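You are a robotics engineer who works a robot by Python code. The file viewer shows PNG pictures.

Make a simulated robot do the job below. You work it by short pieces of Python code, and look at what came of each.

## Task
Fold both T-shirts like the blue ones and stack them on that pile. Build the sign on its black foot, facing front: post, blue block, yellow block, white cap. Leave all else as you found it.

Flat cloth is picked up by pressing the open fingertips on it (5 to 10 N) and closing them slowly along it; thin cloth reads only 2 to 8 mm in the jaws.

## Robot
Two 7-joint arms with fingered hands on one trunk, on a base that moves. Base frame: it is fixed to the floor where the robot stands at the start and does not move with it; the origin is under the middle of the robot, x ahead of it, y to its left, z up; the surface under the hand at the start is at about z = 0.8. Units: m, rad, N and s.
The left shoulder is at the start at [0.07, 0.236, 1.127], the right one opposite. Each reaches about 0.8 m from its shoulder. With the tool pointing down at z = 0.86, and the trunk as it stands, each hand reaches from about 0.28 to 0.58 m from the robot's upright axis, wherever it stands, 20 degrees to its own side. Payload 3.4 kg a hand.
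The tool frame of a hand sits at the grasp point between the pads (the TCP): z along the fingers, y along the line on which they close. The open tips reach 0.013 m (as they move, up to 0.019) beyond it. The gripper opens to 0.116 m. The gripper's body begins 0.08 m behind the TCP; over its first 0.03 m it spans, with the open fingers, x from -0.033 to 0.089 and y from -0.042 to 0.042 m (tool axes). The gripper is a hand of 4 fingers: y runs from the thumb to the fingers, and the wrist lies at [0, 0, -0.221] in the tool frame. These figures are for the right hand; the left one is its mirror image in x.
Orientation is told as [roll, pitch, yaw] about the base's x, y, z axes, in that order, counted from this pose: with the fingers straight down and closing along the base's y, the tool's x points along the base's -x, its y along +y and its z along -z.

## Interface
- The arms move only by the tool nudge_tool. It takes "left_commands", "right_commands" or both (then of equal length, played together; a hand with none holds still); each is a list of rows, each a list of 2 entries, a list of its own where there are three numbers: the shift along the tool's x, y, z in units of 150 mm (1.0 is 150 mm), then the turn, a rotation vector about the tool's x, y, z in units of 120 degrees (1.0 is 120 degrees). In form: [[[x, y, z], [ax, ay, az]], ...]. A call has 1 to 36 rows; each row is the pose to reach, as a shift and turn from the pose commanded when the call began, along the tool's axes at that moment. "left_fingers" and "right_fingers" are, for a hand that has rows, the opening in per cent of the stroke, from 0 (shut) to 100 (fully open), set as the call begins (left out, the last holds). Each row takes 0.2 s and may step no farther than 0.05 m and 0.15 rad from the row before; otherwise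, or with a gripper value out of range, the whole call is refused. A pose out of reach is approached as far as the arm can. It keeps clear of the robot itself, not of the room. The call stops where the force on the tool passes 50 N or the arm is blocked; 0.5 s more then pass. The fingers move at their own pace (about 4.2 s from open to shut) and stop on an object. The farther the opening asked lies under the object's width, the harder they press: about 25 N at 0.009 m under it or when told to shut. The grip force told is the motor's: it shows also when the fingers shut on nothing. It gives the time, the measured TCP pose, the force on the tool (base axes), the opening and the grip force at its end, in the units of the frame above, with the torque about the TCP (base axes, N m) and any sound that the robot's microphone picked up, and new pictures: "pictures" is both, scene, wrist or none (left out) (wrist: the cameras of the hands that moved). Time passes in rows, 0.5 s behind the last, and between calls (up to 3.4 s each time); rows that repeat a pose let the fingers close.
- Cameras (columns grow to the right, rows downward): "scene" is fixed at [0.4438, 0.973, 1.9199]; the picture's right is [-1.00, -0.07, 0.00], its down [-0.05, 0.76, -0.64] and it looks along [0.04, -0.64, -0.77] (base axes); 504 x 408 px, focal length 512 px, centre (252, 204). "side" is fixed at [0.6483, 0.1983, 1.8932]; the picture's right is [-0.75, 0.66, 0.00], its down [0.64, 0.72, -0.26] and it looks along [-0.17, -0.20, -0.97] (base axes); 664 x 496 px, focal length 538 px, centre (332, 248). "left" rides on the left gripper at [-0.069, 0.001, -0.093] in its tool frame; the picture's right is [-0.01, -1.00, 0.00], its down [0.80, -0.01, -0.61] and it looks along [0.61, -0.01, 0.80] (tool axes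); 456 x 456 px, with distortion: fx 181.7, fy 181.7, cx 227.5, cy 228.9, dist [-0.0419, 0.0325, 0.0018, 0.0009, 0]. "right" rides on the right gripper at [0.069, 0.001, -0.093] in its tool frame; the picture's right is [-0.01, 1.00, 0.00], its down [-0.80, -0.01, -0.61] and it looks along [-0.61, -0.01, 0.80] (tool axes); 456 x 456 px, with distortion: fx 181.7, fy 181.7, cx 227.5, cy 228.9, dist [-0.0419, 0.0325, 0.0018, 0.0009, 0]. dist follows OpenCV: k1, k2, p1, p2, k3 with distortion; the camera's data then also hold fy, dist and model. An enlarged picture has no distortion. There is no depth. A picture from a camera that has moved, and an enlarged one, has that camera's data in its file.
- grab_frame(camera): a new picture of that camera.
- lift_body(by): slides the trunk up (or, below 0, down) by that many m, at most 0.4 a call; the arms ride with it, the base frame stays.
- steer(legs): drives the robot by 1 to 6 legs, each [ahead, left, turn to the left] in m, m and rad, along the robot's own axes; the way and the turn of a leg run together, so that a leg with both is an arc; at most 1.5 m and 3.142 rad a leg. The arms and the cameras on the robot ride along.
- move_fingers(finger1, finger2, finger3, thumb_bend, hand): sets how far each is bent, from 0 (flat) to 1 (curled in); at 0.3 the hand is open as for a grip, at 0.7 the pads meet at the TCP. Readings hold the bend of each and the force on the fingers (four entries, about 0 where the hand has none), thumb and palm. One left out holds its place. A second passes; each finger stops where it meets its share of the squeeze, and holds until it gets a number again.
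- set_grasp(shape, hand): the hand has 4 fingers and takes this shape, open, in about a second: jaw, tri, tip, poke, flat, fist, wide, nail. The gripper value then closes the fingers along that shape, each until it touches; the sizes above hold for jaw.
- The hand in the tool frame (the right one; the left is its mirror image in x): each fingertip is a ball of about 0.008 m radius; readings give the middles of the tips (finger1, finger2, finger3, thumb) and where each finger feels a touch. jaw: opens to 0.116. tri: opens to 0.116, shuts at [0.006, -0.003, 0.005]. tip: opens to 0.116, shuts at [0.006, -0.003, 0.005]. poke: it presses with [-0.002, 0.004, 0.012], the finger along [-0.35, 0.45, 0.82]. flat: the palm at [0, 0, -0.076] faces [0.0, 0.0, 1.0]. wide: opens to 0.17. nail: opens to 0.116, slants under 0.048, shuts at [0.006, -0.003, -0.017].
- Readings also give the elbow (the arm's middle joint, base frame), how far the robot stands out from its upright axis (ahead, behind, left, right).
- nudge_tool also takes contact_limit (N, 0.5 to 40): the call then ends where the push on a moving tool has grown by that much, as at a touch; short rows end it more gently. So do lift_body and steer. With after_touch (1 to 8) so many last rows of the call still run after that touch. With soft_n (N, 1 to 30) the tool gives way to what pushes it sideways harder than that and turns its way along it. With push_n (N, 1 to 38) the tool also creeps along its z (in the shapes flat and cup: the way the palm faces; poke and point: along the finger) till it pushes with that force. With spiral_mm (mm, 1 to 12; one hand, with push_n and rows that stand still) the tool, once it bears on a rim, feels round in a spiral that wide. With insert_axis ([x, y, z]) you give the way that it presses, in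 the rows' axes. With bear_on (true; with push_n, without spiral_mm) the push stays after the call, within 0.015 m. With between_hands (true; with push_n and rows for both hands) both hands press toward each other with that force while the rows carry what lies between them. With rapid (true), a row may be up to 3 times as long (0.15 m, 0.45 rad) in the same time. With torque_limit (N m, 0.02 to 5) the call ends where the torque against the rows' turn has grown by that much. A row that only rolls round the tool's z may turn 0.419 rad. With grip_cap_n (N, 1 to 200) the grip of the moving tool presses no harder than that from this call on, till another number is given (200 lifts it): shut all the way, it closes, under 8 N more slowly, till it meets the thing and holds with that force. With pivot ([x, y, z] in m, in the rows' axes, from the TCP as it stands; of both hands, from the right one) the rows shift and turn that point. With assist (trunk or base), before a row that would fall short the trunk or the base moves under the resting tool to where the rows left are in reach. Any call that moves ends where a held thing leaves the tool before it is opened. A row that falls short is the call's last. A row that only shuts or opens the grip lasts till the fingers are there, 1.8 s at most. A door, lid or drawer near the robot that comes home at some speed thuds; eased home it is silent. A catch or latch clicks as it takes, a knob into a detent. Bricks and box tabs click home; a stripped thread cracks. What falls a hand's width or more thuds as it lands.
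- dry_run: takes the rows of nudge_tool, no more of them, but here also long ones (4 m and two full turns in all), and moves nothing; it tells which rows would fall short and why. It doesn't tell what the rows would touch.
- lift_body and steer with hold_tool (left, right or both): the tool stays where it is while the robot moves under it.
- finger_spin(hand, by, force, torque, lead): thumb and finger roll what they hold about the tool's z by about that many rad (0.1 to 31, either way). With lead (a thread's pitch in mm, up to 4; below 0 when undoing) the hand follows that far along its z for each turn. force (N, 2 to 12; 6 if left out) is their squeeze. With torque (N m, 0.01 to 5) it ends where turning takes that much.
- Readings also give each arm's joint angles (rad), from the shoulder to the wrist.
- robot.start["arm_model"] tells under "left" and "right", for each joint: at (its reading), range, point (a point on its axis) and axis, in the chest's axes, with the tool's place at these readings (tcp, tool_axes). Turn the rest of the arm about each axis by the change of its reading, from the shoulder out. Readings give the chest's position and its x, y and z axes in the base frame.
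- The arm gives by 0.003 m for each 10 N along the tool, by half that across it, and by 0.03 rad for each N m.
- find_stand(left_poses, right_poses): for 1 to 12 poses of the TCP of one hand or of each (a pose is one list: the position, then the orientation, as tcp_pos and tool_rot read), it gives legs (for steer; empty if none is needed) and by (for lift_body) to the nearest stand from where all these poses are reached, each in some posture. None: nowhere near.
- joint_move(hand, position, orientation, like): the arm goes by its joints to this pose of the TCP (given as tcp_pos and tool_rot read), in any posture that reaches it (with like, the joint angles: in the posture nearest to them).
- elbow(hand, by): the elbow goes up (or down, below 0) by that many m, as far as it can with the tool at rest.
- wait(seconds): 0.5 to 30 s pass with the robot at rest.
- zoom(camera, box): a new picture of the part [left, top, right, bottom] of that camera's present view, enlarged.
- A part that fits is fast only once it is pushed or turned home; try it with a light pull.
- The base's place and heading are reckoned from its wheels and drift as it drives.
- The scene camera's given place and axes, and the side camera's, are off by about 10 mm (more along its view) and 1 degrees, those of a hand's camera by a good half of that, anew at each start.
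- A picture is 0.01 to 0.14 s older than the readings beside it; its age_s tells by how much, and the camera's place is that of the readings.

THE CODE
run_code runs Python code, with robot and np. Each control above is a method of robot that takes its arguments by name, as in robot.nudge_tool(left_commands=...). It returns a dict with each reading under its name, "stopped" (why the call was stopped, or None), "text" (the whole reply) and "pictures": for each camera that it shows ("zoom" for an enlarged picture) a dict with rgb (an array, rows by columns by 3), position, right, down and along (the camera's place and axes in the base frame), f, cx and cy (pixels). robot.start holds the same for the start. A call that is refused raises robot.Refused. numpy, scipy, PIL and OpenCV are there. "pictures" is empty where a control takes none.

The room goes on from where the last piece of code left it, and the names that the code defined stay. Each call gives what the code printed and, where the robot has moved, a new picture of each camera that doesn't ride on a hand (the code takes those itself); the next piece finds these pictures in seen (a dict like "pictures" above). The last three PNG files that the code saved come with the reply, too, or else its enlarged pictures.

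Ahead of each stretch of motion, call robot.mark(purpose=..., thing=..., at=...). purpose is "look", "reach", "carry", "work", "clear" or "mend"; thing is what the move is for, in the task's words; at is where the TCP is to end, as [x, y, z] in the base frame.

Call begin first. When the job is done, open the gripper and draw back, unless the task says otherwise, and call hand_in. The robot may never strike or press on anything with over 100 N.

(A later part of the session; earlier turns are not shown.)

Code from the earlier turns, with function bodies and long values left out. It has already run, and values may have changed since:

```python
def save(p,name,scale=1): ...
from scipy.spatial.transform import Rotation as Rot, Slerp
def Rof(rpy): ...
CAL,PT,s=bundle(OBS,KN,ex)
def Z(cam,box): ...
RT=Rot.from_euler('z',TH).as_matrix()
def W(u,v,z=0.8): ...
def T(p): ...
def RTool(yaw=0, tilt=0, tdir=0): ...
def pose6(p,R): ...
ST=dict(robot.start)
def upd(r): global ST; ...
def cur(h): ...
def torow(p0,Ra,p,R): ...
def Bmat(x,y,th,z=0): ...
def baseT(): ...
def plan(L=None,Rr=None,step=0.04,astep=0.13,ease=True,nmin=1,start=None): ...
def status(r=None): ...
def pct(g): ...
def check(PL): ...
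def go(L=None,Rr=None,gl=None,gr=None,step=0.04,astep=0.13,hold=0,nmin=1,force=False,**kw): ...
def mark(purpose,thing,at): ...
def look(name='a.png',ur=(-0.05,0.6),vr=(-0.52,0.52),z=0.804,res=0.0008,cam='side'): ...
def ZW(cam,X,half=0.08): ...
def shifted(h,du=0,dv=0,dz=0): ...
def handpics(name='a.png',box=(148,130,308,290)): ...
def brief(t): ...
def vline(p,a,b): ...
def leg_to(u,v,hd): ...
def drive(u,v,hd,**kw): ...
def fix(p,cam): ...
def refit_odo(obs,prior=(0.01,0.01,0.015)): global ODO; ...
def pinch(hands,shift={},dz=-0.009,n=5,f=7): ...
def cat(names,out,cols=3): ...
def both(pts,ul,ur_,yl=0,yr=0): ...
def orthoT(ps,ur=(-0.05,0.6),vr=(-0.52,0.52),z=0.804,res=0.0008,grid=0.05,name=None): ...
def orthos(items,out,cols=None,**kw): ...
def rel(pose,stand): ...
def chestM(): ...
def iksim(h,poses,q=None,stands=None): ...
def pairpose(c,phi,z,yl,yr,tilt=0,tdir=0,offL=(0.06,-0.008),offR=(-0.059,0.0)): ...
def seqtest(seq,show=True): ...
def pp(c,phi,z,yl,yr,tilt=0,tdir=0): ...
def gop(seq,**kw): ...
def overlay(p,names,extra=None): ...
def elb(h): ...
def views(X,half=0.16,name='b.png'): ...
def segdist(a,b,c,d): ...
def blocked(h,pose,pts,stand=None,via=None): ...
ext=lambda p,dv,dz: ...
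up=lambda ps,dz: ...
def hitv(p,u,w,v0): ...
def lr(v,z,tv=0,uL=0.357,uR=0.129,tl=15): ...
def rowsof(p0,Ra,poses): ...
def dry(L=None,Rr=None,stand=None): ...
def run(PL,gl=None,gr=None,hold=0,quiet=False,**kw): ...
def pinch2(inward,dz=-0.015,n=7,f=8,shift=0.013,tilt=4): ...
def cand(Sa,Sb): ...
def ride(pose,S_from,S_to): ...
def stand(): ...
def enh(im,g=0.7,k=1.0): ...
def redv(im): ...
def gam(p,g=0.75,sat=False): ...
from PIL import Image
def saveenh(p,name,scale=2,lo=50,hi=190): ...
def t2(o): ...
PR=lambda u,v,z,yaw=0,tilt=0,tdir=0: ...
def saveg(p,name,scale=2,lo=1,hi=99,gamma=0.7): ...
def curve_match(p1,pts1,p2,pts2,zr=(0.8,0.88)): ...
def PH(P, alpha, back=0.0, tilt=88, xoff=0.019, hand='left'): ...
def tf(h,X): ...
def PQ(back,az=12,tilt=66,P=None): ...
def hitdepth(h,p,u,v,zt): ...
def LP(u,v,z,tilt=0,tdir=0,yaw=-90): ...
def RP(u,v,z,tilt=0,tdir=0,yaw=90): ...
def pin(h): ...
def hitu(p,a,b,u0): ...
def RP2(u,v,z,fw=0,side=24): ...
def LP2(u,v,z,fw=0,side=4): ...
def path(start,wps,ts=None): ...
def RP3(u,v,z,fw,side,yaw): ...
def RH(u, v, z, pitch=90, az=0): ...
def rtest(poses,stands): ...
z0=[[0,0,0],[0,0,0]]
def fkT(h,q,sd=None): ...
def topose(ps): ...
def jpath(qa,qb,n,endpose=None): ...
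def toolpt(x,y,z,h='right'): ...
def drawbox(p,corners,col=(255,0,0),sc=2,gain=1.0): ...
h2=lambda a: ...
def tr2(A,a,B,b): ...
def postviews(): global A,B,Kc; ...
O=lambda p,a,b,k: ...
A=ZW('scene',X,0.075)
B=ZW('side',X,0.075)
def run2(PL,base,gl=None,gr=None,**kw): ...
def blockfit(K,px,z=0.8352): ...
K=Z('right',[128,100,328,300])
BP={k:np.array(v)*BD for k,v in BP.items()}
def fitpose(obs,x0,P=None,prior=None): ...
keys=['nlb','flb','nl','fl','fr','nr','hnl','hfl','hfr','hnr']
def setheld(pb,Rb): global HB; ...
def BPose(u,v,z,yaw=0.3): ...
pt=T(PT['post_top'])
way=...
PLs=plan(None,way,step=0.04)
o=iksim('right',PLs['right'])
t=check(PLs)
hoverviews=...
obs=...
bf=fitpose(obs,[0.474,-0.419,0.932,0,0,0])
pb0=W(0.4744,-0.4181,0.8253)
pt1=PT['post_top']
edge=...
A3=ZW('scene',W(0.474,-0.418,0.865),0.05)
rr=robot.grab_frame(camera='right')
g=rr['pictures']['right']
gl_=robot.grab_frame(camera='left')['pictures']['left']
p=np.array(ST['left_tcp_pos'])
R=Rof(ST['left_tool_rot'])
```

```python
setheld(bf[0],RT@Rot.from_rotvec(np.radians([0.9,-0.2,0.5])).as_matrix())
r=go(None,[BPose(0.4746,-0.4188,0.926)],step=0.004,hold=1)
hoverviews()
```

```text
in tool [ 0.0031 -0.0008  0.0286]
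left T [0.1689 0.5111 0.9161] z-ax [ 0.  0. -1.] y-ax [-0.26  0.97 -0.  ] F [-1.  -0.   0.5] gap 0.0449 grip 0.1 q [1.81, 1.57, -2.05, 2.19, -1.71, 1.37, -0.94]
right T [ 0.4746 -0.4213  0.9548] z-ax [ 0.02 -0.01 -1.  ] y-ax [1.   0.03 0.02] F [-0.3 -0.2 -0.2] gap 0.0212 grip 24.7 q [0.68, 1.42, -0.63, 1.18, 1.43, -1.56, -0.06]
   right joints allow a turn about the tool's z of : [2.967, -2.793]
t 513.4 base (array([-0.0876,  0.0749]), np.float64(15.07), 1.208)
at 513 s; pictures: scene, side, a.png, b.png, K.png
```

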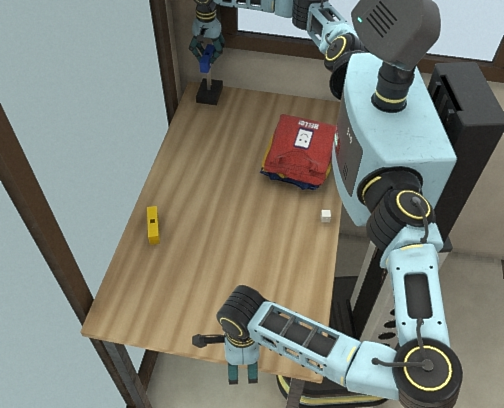

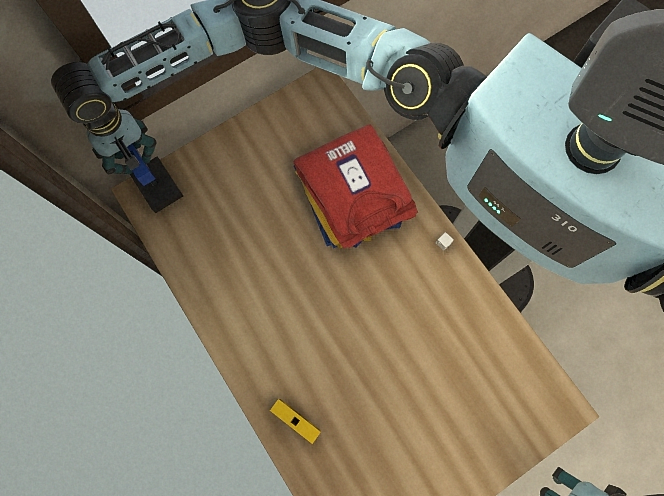

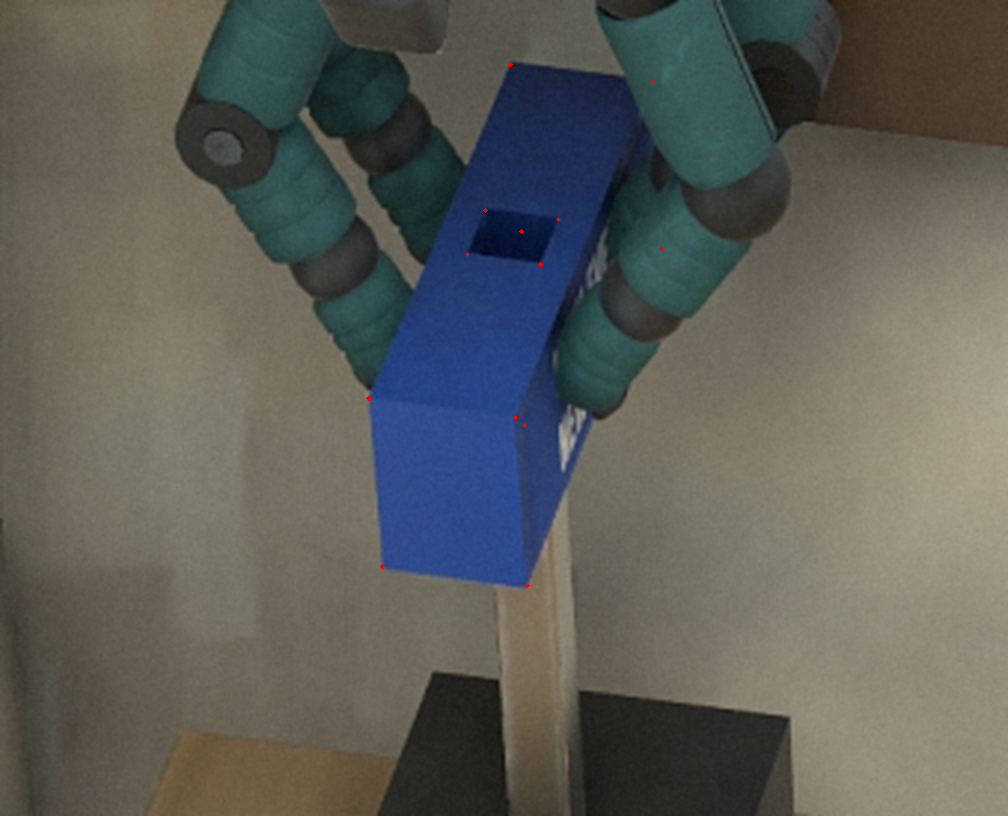

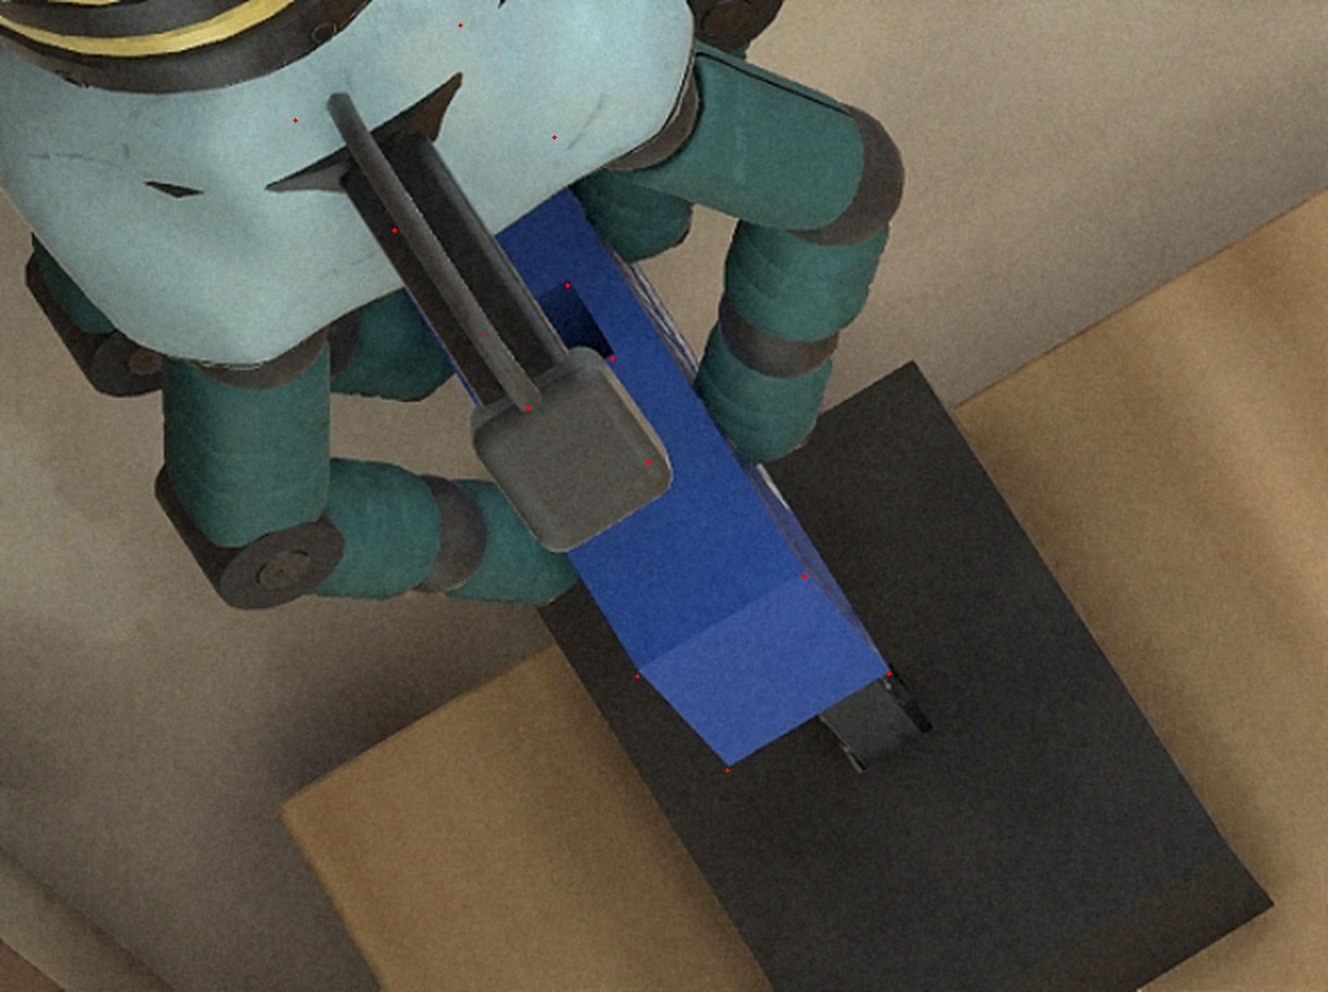

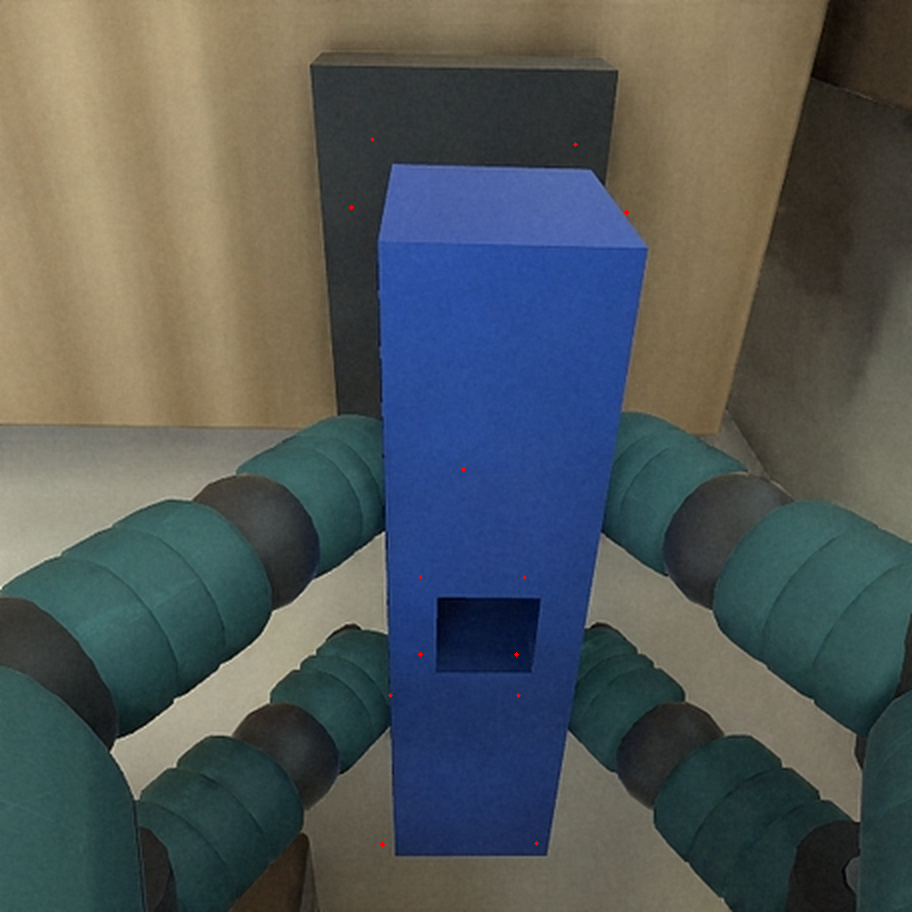

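```python
def heldT():
    p,R=cur('right'); return np.round(T(p+R@HB[0]),4),np.round(np.degrees(Rot.from_matrix(RT.T@R@HB[1]).as_rotvec()),2)
print(heldT())
mark('work','blue block',BPose(0.4746,-0.4183,0.8253)[0])
zs=list(np.arange(0.9235,0.915,-0.0025))+list(np.arange(0.911,0.835,-0.005))+[0.832,0.829,0.8265,0.824,0.822]
PL={'right':[BPose(0.4746,-0.4188+0.0005*(0.92-z)/0.095,z) for z in zs]}
print(len(zs),check(PL))
r=run(PL,contact_limit=4.5)
print(heldT(),ST['right_finger forces'])
hoverviews(0.87)
```

```text
(array([ 0.4743, -0.4186,  0.9261]), array([-0.15,  0.22, -0.08]))
25 every row is in reach
STOPPED: stopped in row 25 (right hand): the force on the tool changed by as much as was asked; the commanded pose now lies on the row's line, as far along as the tool got
left T [0.1689 0.5112 0.9159] z-ax [ 0.  0. -1.] y-ax [-0.26  0.97 -0.  ] F [-1.3 -0.1 -0.5] gap 0.0449 grip 0.1 q [1.8, 1.57, -2.05, 2.19, -1.72, 1.36, -0.94]
right T [ 0.4755 -0.4211  0.8543] z-ax [ 0.02 -0.01 -1.  ] y-ax [1.   0.04 0.02] F [-0.3 -0.2  1.3] gap 0.0212 grip 25.6 q [0.59, 1.32, -0.74, 1.06, 1.44, -1.32, -0.11]
   right joints allow a turn about the tool's z of : [3.142, -2.793]
t 519.1 base (array([-0.0876,  0.0749]), np.float64(15.07), 1.2089)
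(array([ 0.4753, -0.4184,  0.8256]), array([ 0.09, -0.11,  0.44])) [23.5, 23.8, 23.1, 0.0, 24.2, 0.0]
at 519 s; pictures: scene, side, a.png, b.png, K.png
```

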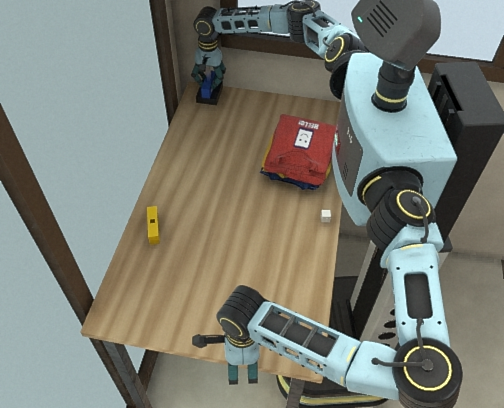

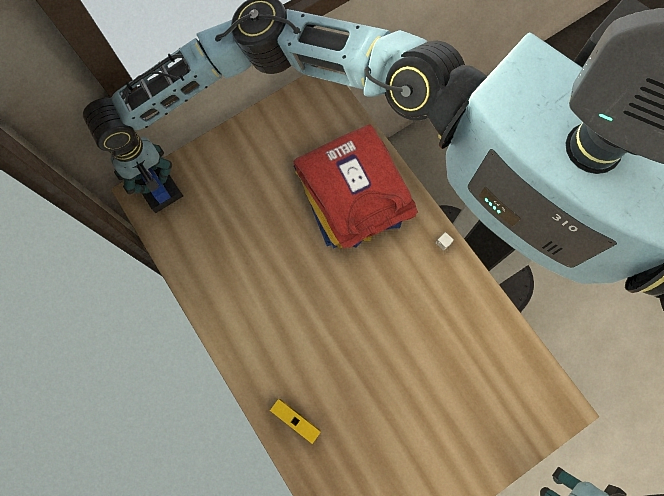

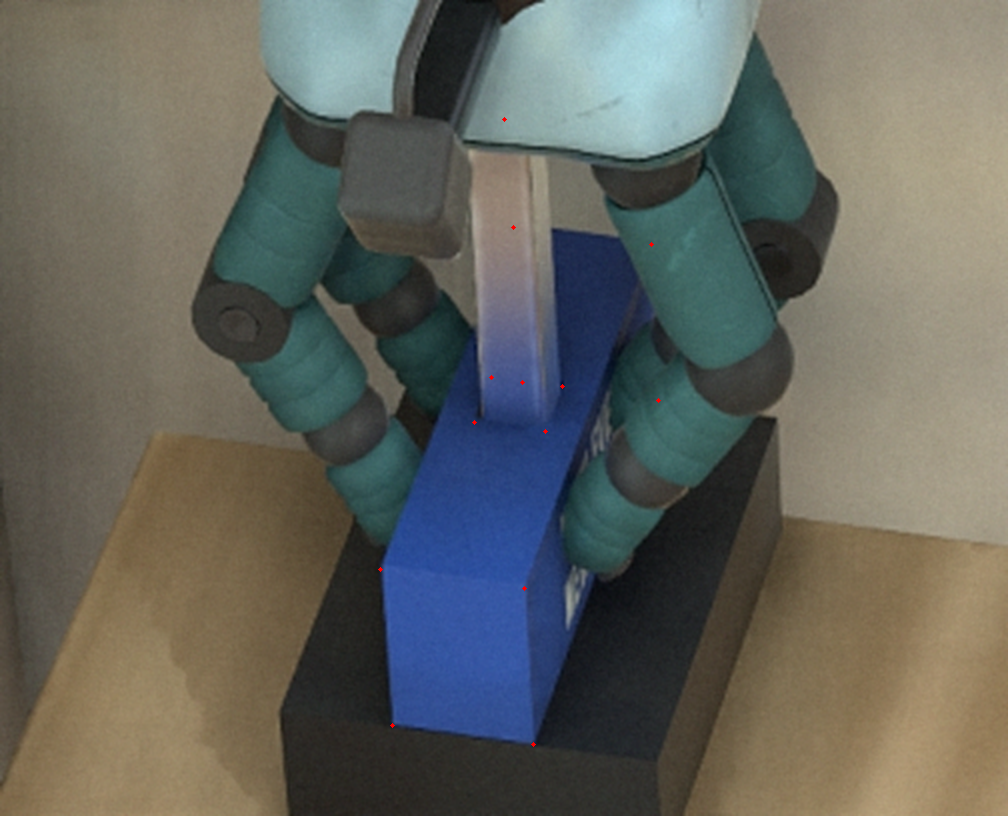

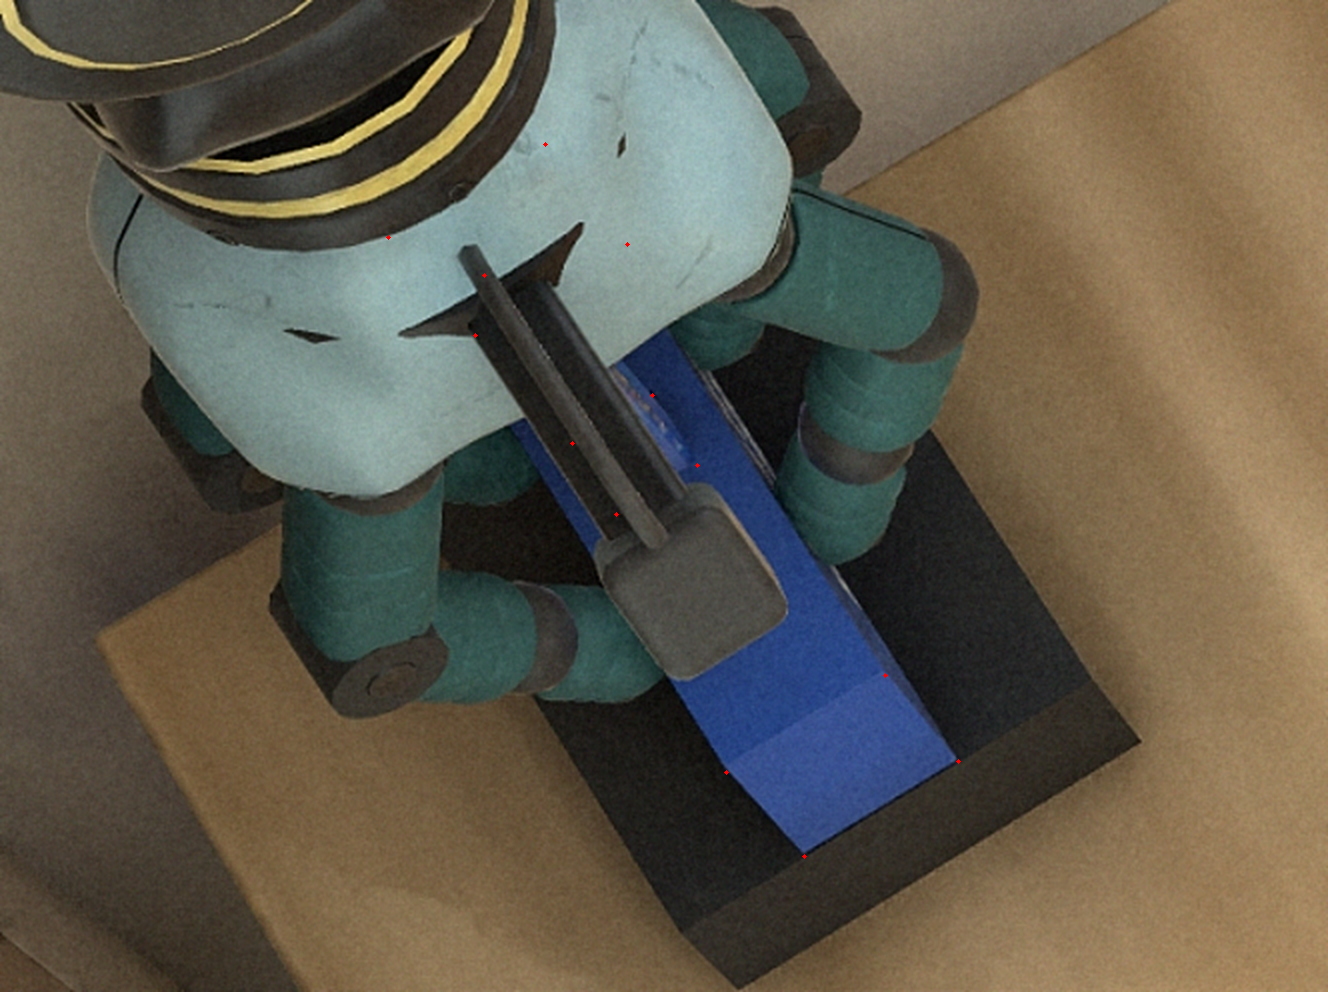

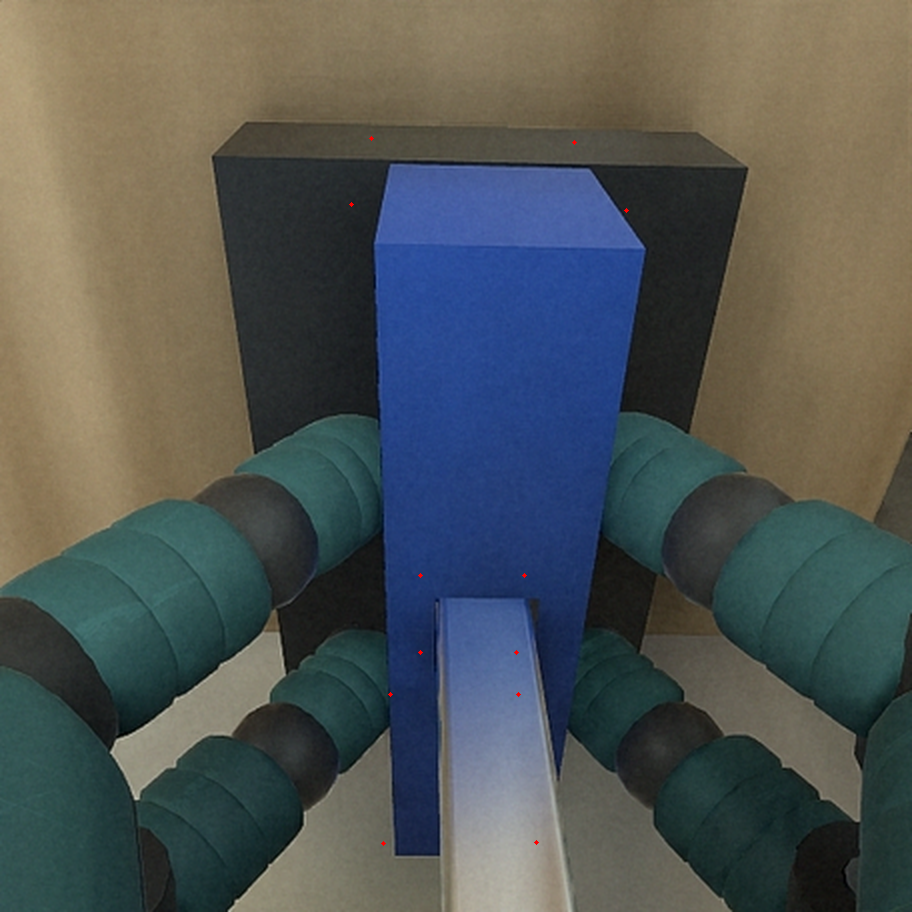

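```python
mark('clear','blue block',W(0.4755,-0.40,0.94))
r=upd(robot.nudge_tool(right_commands=[z0],right_fingers=pct(0.044))); status(r)
way=[shifted('right',0,0,0.035),PR(0.4755,-0.395,0.937,-88),PR(0.478,-0.25,0.955,-85),PR(0.484,0.05,0.925,-75),PR(0.487,0.153,0.885,-70.3)]
PLs=plan(None,way,step=0.045); t=check(PLs); print(t,len(PLs['right']))
o=iksim('right',PLs['right']); print('elbow v min',min(x[1][1] for x in o))
if 'every row' in t:
    mark('reach','yellow block',W(0.487,0.155,0.83))
    r=run(PLs)
    K=Z('right',[128,100,328,300]); save(K,'K.png',2)
    X=W(0.474,-0.418,0.88)
    A=ZW('scene',X,0.06); B=ZW('side',X,0.06)
    Image.fromarray(drawbox(A,[PT['post_top'],PT['f_fr'],PT['f_nr']],gain=1.5)).save('a.png'); Image.fromarray(drawbox(B,[PT['post_top'],PT['f_fr'],PT['f_nr']],gain=1.5)).save('b.png')
```

```text
left T [0.1688 0.5112 0.9161] z-ax [ 0.  0. -1.] y-ax [-0.26  0.97 -0.  ] F [-1.2  0.  -0.5] gap 0.0449 grip 0.2 q [1.8, 1.57, -2.05, 2.19, -1.72, 1.36, -0.94]
right T [ 0.4755 -0.4214  0.8543] z-ax [ 0.03 -0.01 -1.  ] y-ax [1.   0.04 0.03] F [-0.4 -0.3  0.6] gap 0.0445 grip 0.1 q [0.59, 1.32, -0.74, 1.06, 1.44, -1.32, -0.11]
   right joints allow a turn about the tool's z of : [3.142, -2.793]
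t 520.3 base (array([-0.0876,  0.0749]), np.float64(15.07), 1.209)
every row is in reach 16
elbow v min -0.37781994236690697
left T [0.1686 0.5126 0.9155] z-ax [ 0. -0. -1.] y-ax [-0.26  0.97 -0.  ] F [-1.3 -0.2 -0.5] gap 0.0449 grip 0.0 q [1.8, 1.57, -2.05, 2.19, -1.72, 1.37, -0.94]
right T [0.4856 0.1548 0.8846] z-ax [-0.  0. -1.] y-ax [ 0.94  0.34 -0.  ] F [-0.1 -1.3  0.2] gap 0.0445 grip 0.1 q [1.1, 0.14, -1.04, 1.0, 0.94, -1.66, 0.62]
   right joints allow a turn about the tool's z of : [2.793, -3.665]
t 524.6 base (array([-0.0876,  0.0749]), np.float64(15.07), 1.2089)
at 525 s; pictures: scene, side, K.png, a.png, b.png
```

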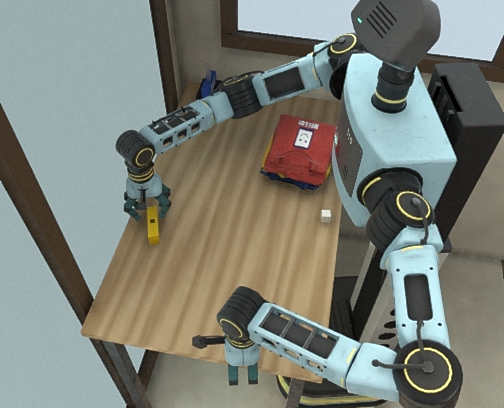

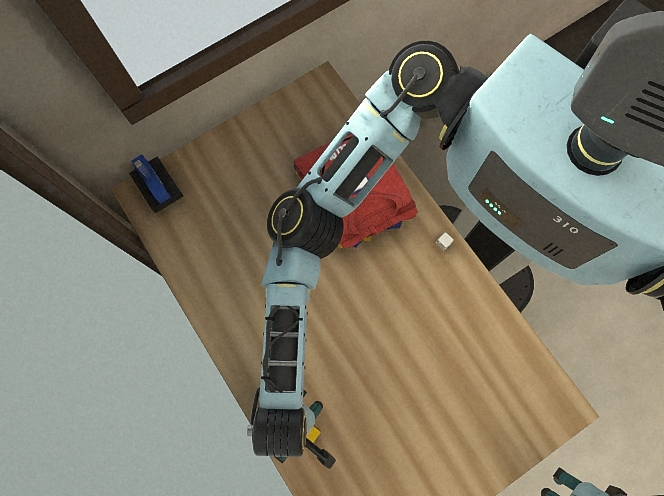

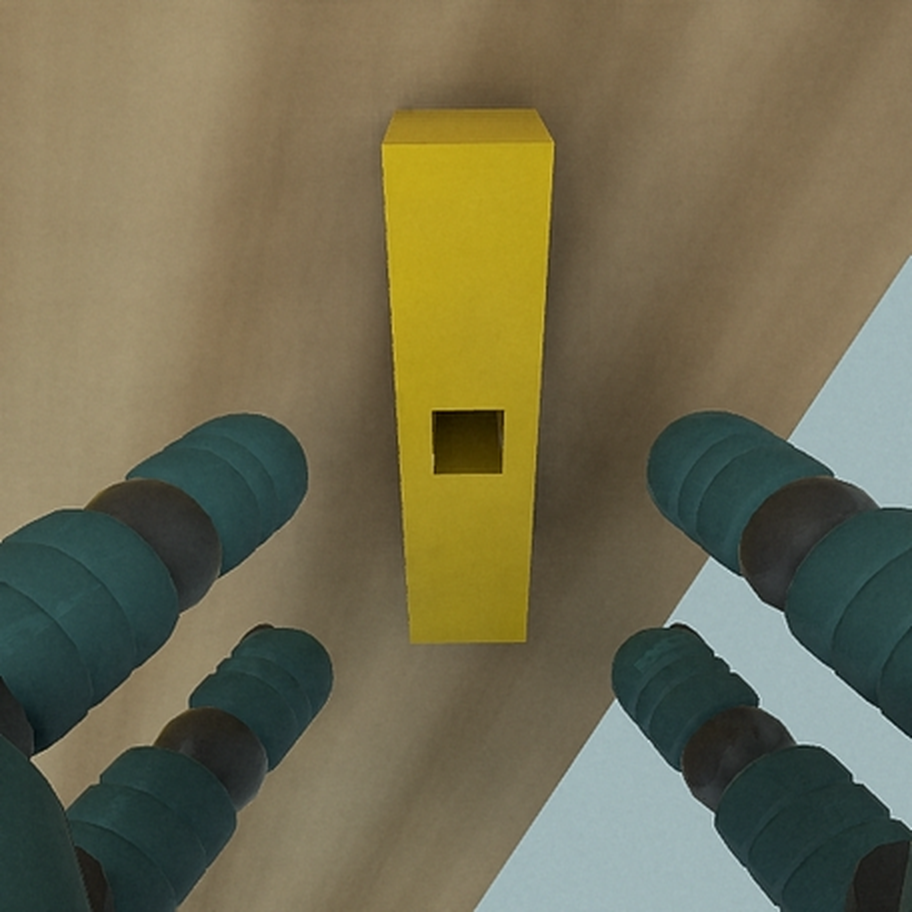

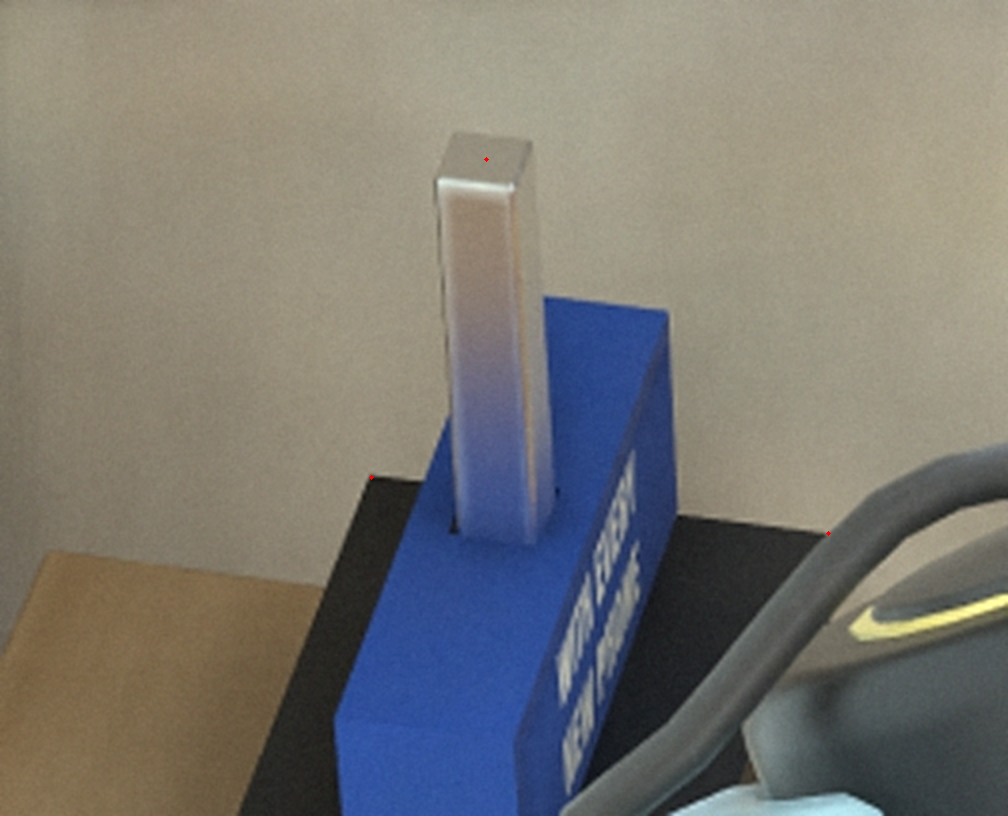

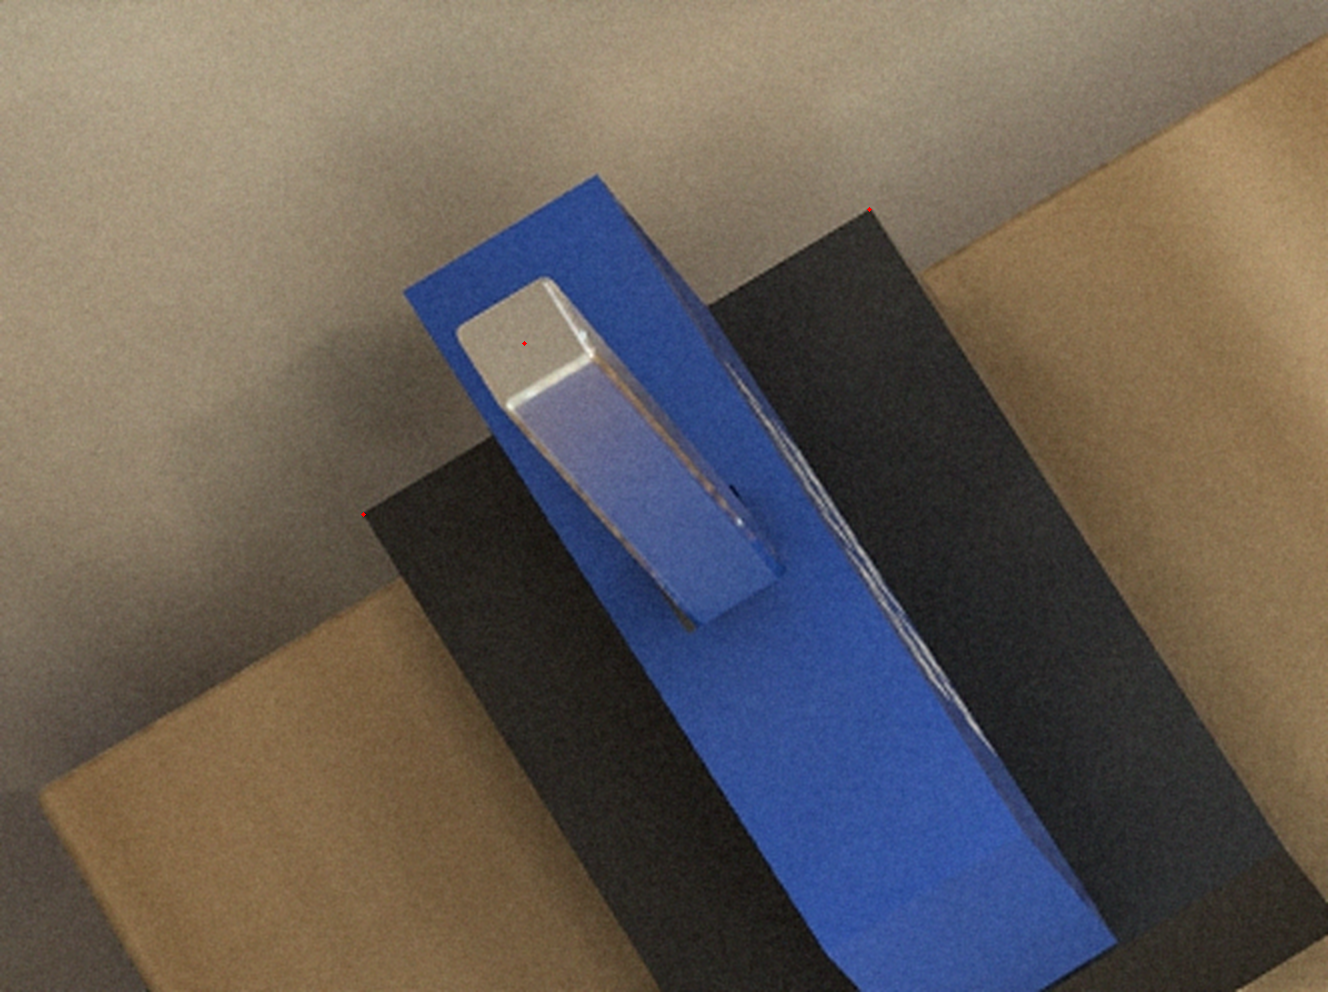

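```python
c,az=blockfit(K,[(382,143),(555,141),(526,642),(410,642)])
yd=np.array([np.cos(np.radians(az-90)),np.sin(np.radians(az-90))]); cu,cv=c[:2]-0.0012*yd
r=go(None,[PR(cu,cv,0.86,az-180),PR(cu,cv,0.830,az-180)],step=0.01,contact_limit=6,gr=0.04)
K0=Z('right',[128,100,328,300]); save(K0,'K.png',2)
```

```text
centre [0.4862 0.1547 0.8352] az 109.79 len 0.0999
left T [0.1686 0.5126 0.9155] z-ax [ 0. -0. -1.] y-ax [-0.26  0.97 -0.  ] F [-1.2 -0.1 -0.8] gap 0.0449 grip 0.1 q [1.8, 1.57, -2.05, 2.19, -1.72, 1.36, -0.94]
right T [0.4855 0.1534 0.8296] z-ax [ 0. -0. -1.] y-ax [0.94 0.34 0.  ] F [ 0.1 -0.4  0.6] gap 0.0405 grip 0.0 q [1.05, 0.11, -1.09, 0.88, 0.92, -1.52, 0.57]
   right joints allow a turn about the tool's z of : [2.618, -3.665]
t 527.3 base (array([-0.0876,  0.0749]), np.float64(15.07), 1.2093)
at 527 s; pictures: scene, side, K.png
```

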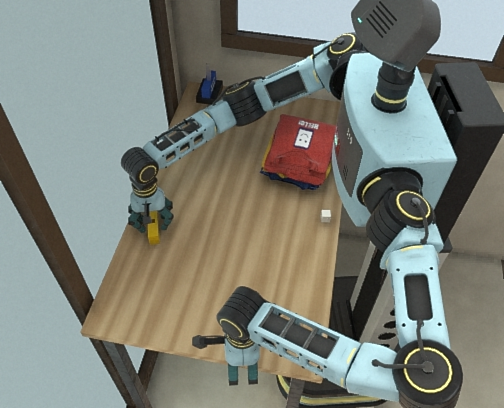

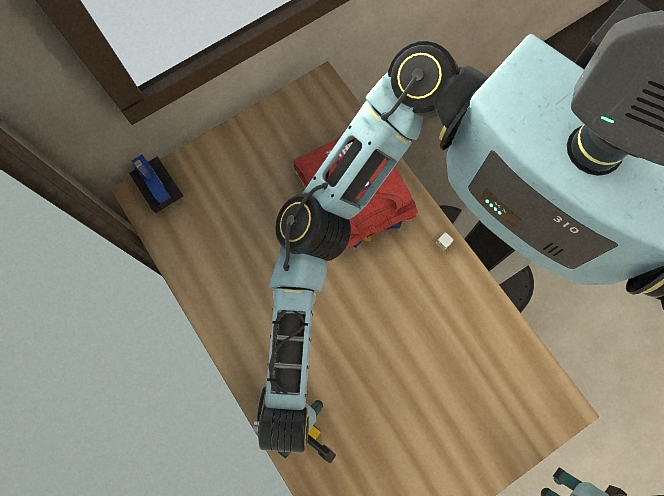

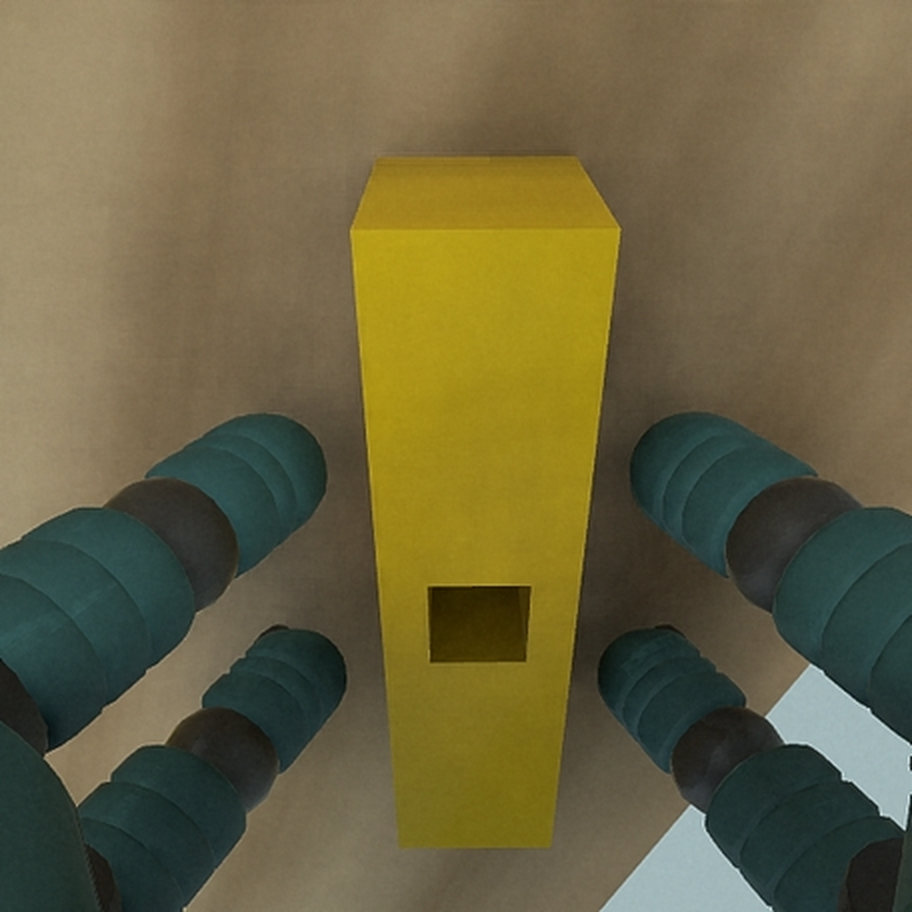

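```python
r=upd(robot.nudge_tool(right_commands=[z0],right_fingers=0)); status(r)
print(ST['right_fingertips'],ST['right_finger forces'],ST.get('right_touch'))
K=Z('right',[128,100,328,300]); save(K,'K.png',2)
```

```text
left T [0.1686 0.5126 0.9155] z-ax [ 0. -0. -1.] y-ax [-0.26  0.97 -0.  ] F [-1.1 -0.1 -0.4] gap 0.0449 grip 0.0 q [1.8, 1.57, -2.05, 2.19, -1.72, 1.36, -0.94]
right T [0.4854 0.1534 0.8293] z-ax [ 0. -0. -1.] y-ax [0.94 0.34 0.  ] F [-0.1 -0.4  0.7] gap 0.0241 grip 25.2 q [1.05, 0.11, -1.09, 0.88, 0.92, -1.52, 0.57]
   right joints allow a turn about the tool's z of : [2.618, -3.665]
t 529.0 base (array([-0.0876,  0.0749]), np.float64(15.07), 1.2093)
[[0.0188, 0.0187, 0.0035], [-0.0184, 0.0189, 0.0039], [-0.0192, -0.0173, 0.0041], [0.0168, -0.0176, 0.0026]] [22.0, 22.1, 21.2, 0.0, 22.9, 0.0] [[0.0196, 0.0139, 0.0038], [-0.0195, 0.0142, 0.004], [-0.0198, -0.0118, 0.0037], [0.0181, -0.0114, 0.0037]]
at 529 s; pictures: scene, side, K.png
```

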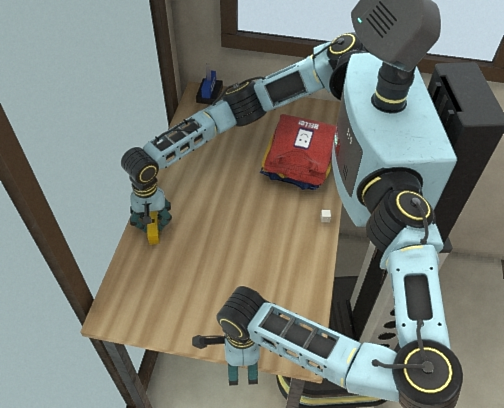

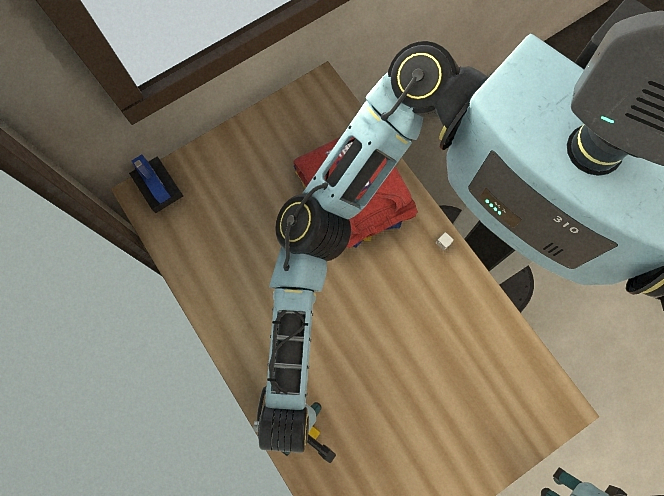

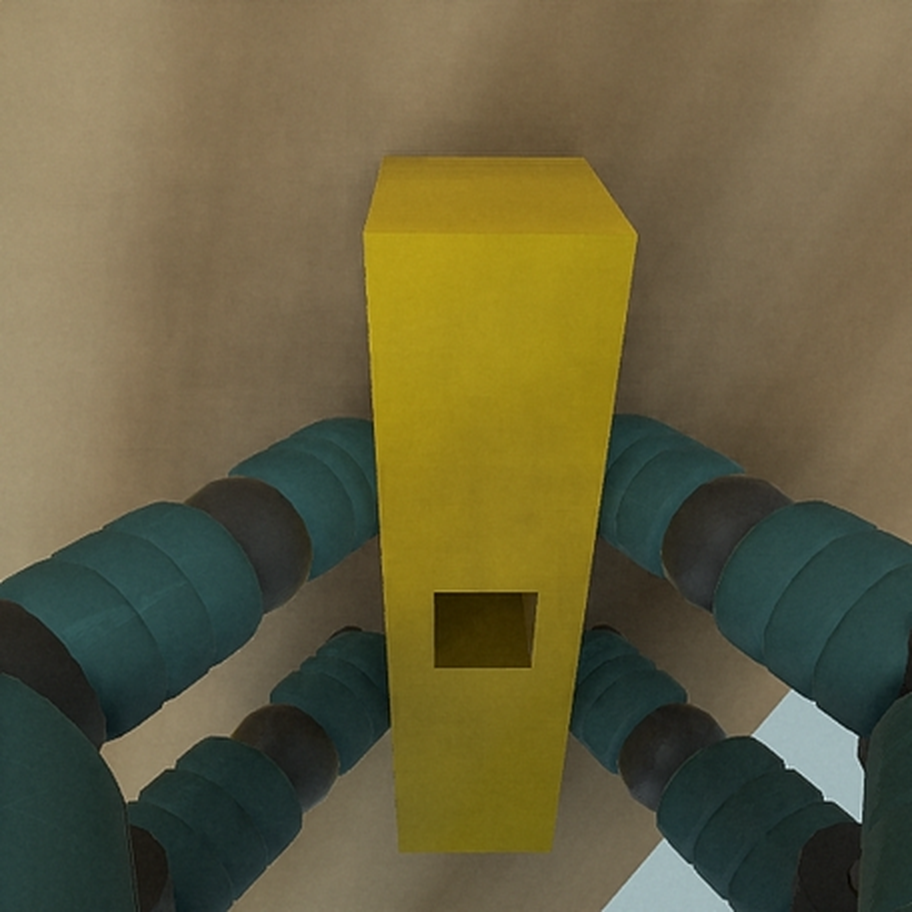

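```python
HBblue=HB
pxb=[(392,164),(589,170),(380,240),(649,248),(547,855),(396,855),(438,597),(541,598),(533,672),(437,672)]
pxy=[(385,156),(584,158),(363,233),(638,234),(552,852),(399,852),(434,593),(538,592),(532,667),(435,667)]
p,R=cur('right')
def intool(b): return (R.T@(b[0]-p),R.T@b[1])
rb=intool(fitpose([(K,a,b,k) for (a,b),k in zip(pxb,keys)],[0.486,0.155,0.8,0,0,0.35]))
ry=intool(fitpose([(K,a,b,k) for (a,b),k in zip(pxy,keys)],[0.486,0.155,0.8,0,0,0.35]))
HB=(ry[0]+HBblue[0]-rb[0],HBblue[1]@rb[1].T@ry[1]); print(np.round(HB[0],4))
way=[shifted('right',0,-0.002,0.028),BPose(0.482,0.08,0.88,14),BPose(0.477,-0.15,0.935,5),BPose(0.475,-0.30,0.946,1),BPose(0.4746,-0.385,0.944),BPose(pt[0],-0.4183,0.931)]
PLs=plan(None,way,step=0.045); t=check(PLs); print(t,len(PLs['right']))
o=iksim('right',PLs['right']); print('elbow v min',min(x[1][1] for x in o))
if 'every row' in t:
    mark('carry','yellow block',BPose(pt[0],pt[1],0.8605)[0])
    r=run(PLs,hold=1); print(heldT()); hoverviews()
```

```text
pos [0.4869 0.1538 0.8011] rot deg [ 0.33  1.71 17.89] rms 0.37
pos [0.4866 0.1551 0.8014] rot deg [ 0.74  0.82 19.13] rms 0.36
[ 0.0043 -0.0006  0.0283]
every row is in reach 16
elbow v min -0.37727704266646916
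left T [0.1689 0.5111 0.9161] z-ax [ 0.  0. -1.] y-ax [-0.26  0.97 -0.  ] F [-1.1 -0.1 -0.5] gap 0.0449 grip 0.1 q [1.8, 1.57, -2.05, 2.19, -1.72, 1.36, -0.94]
right T [ 0.475  -0.4227  0.9596] z-ax [ 0.01 -0.02 -1.  ] y-ax [1.   0.02 0.  ] F [ 0.  -0.2 -0.7] gap 0.0239 grip 24.8 q [0.71, 1.41, -0.64, 1.17, 1.41, -1.59, -0.06]
   right joints allow a turn about the tool's z of : [2.967, -2.793]
t 534.0 base (array([-0.0876,  0.0749]), np.float64(15.07), 1.2089)
(array([ 0.4745, -0.4189,  0.9312]), array([-0.08,  0.04,  0.47]))
at 534 s; pictures: scene, side, a.png, b.png, K.png
```

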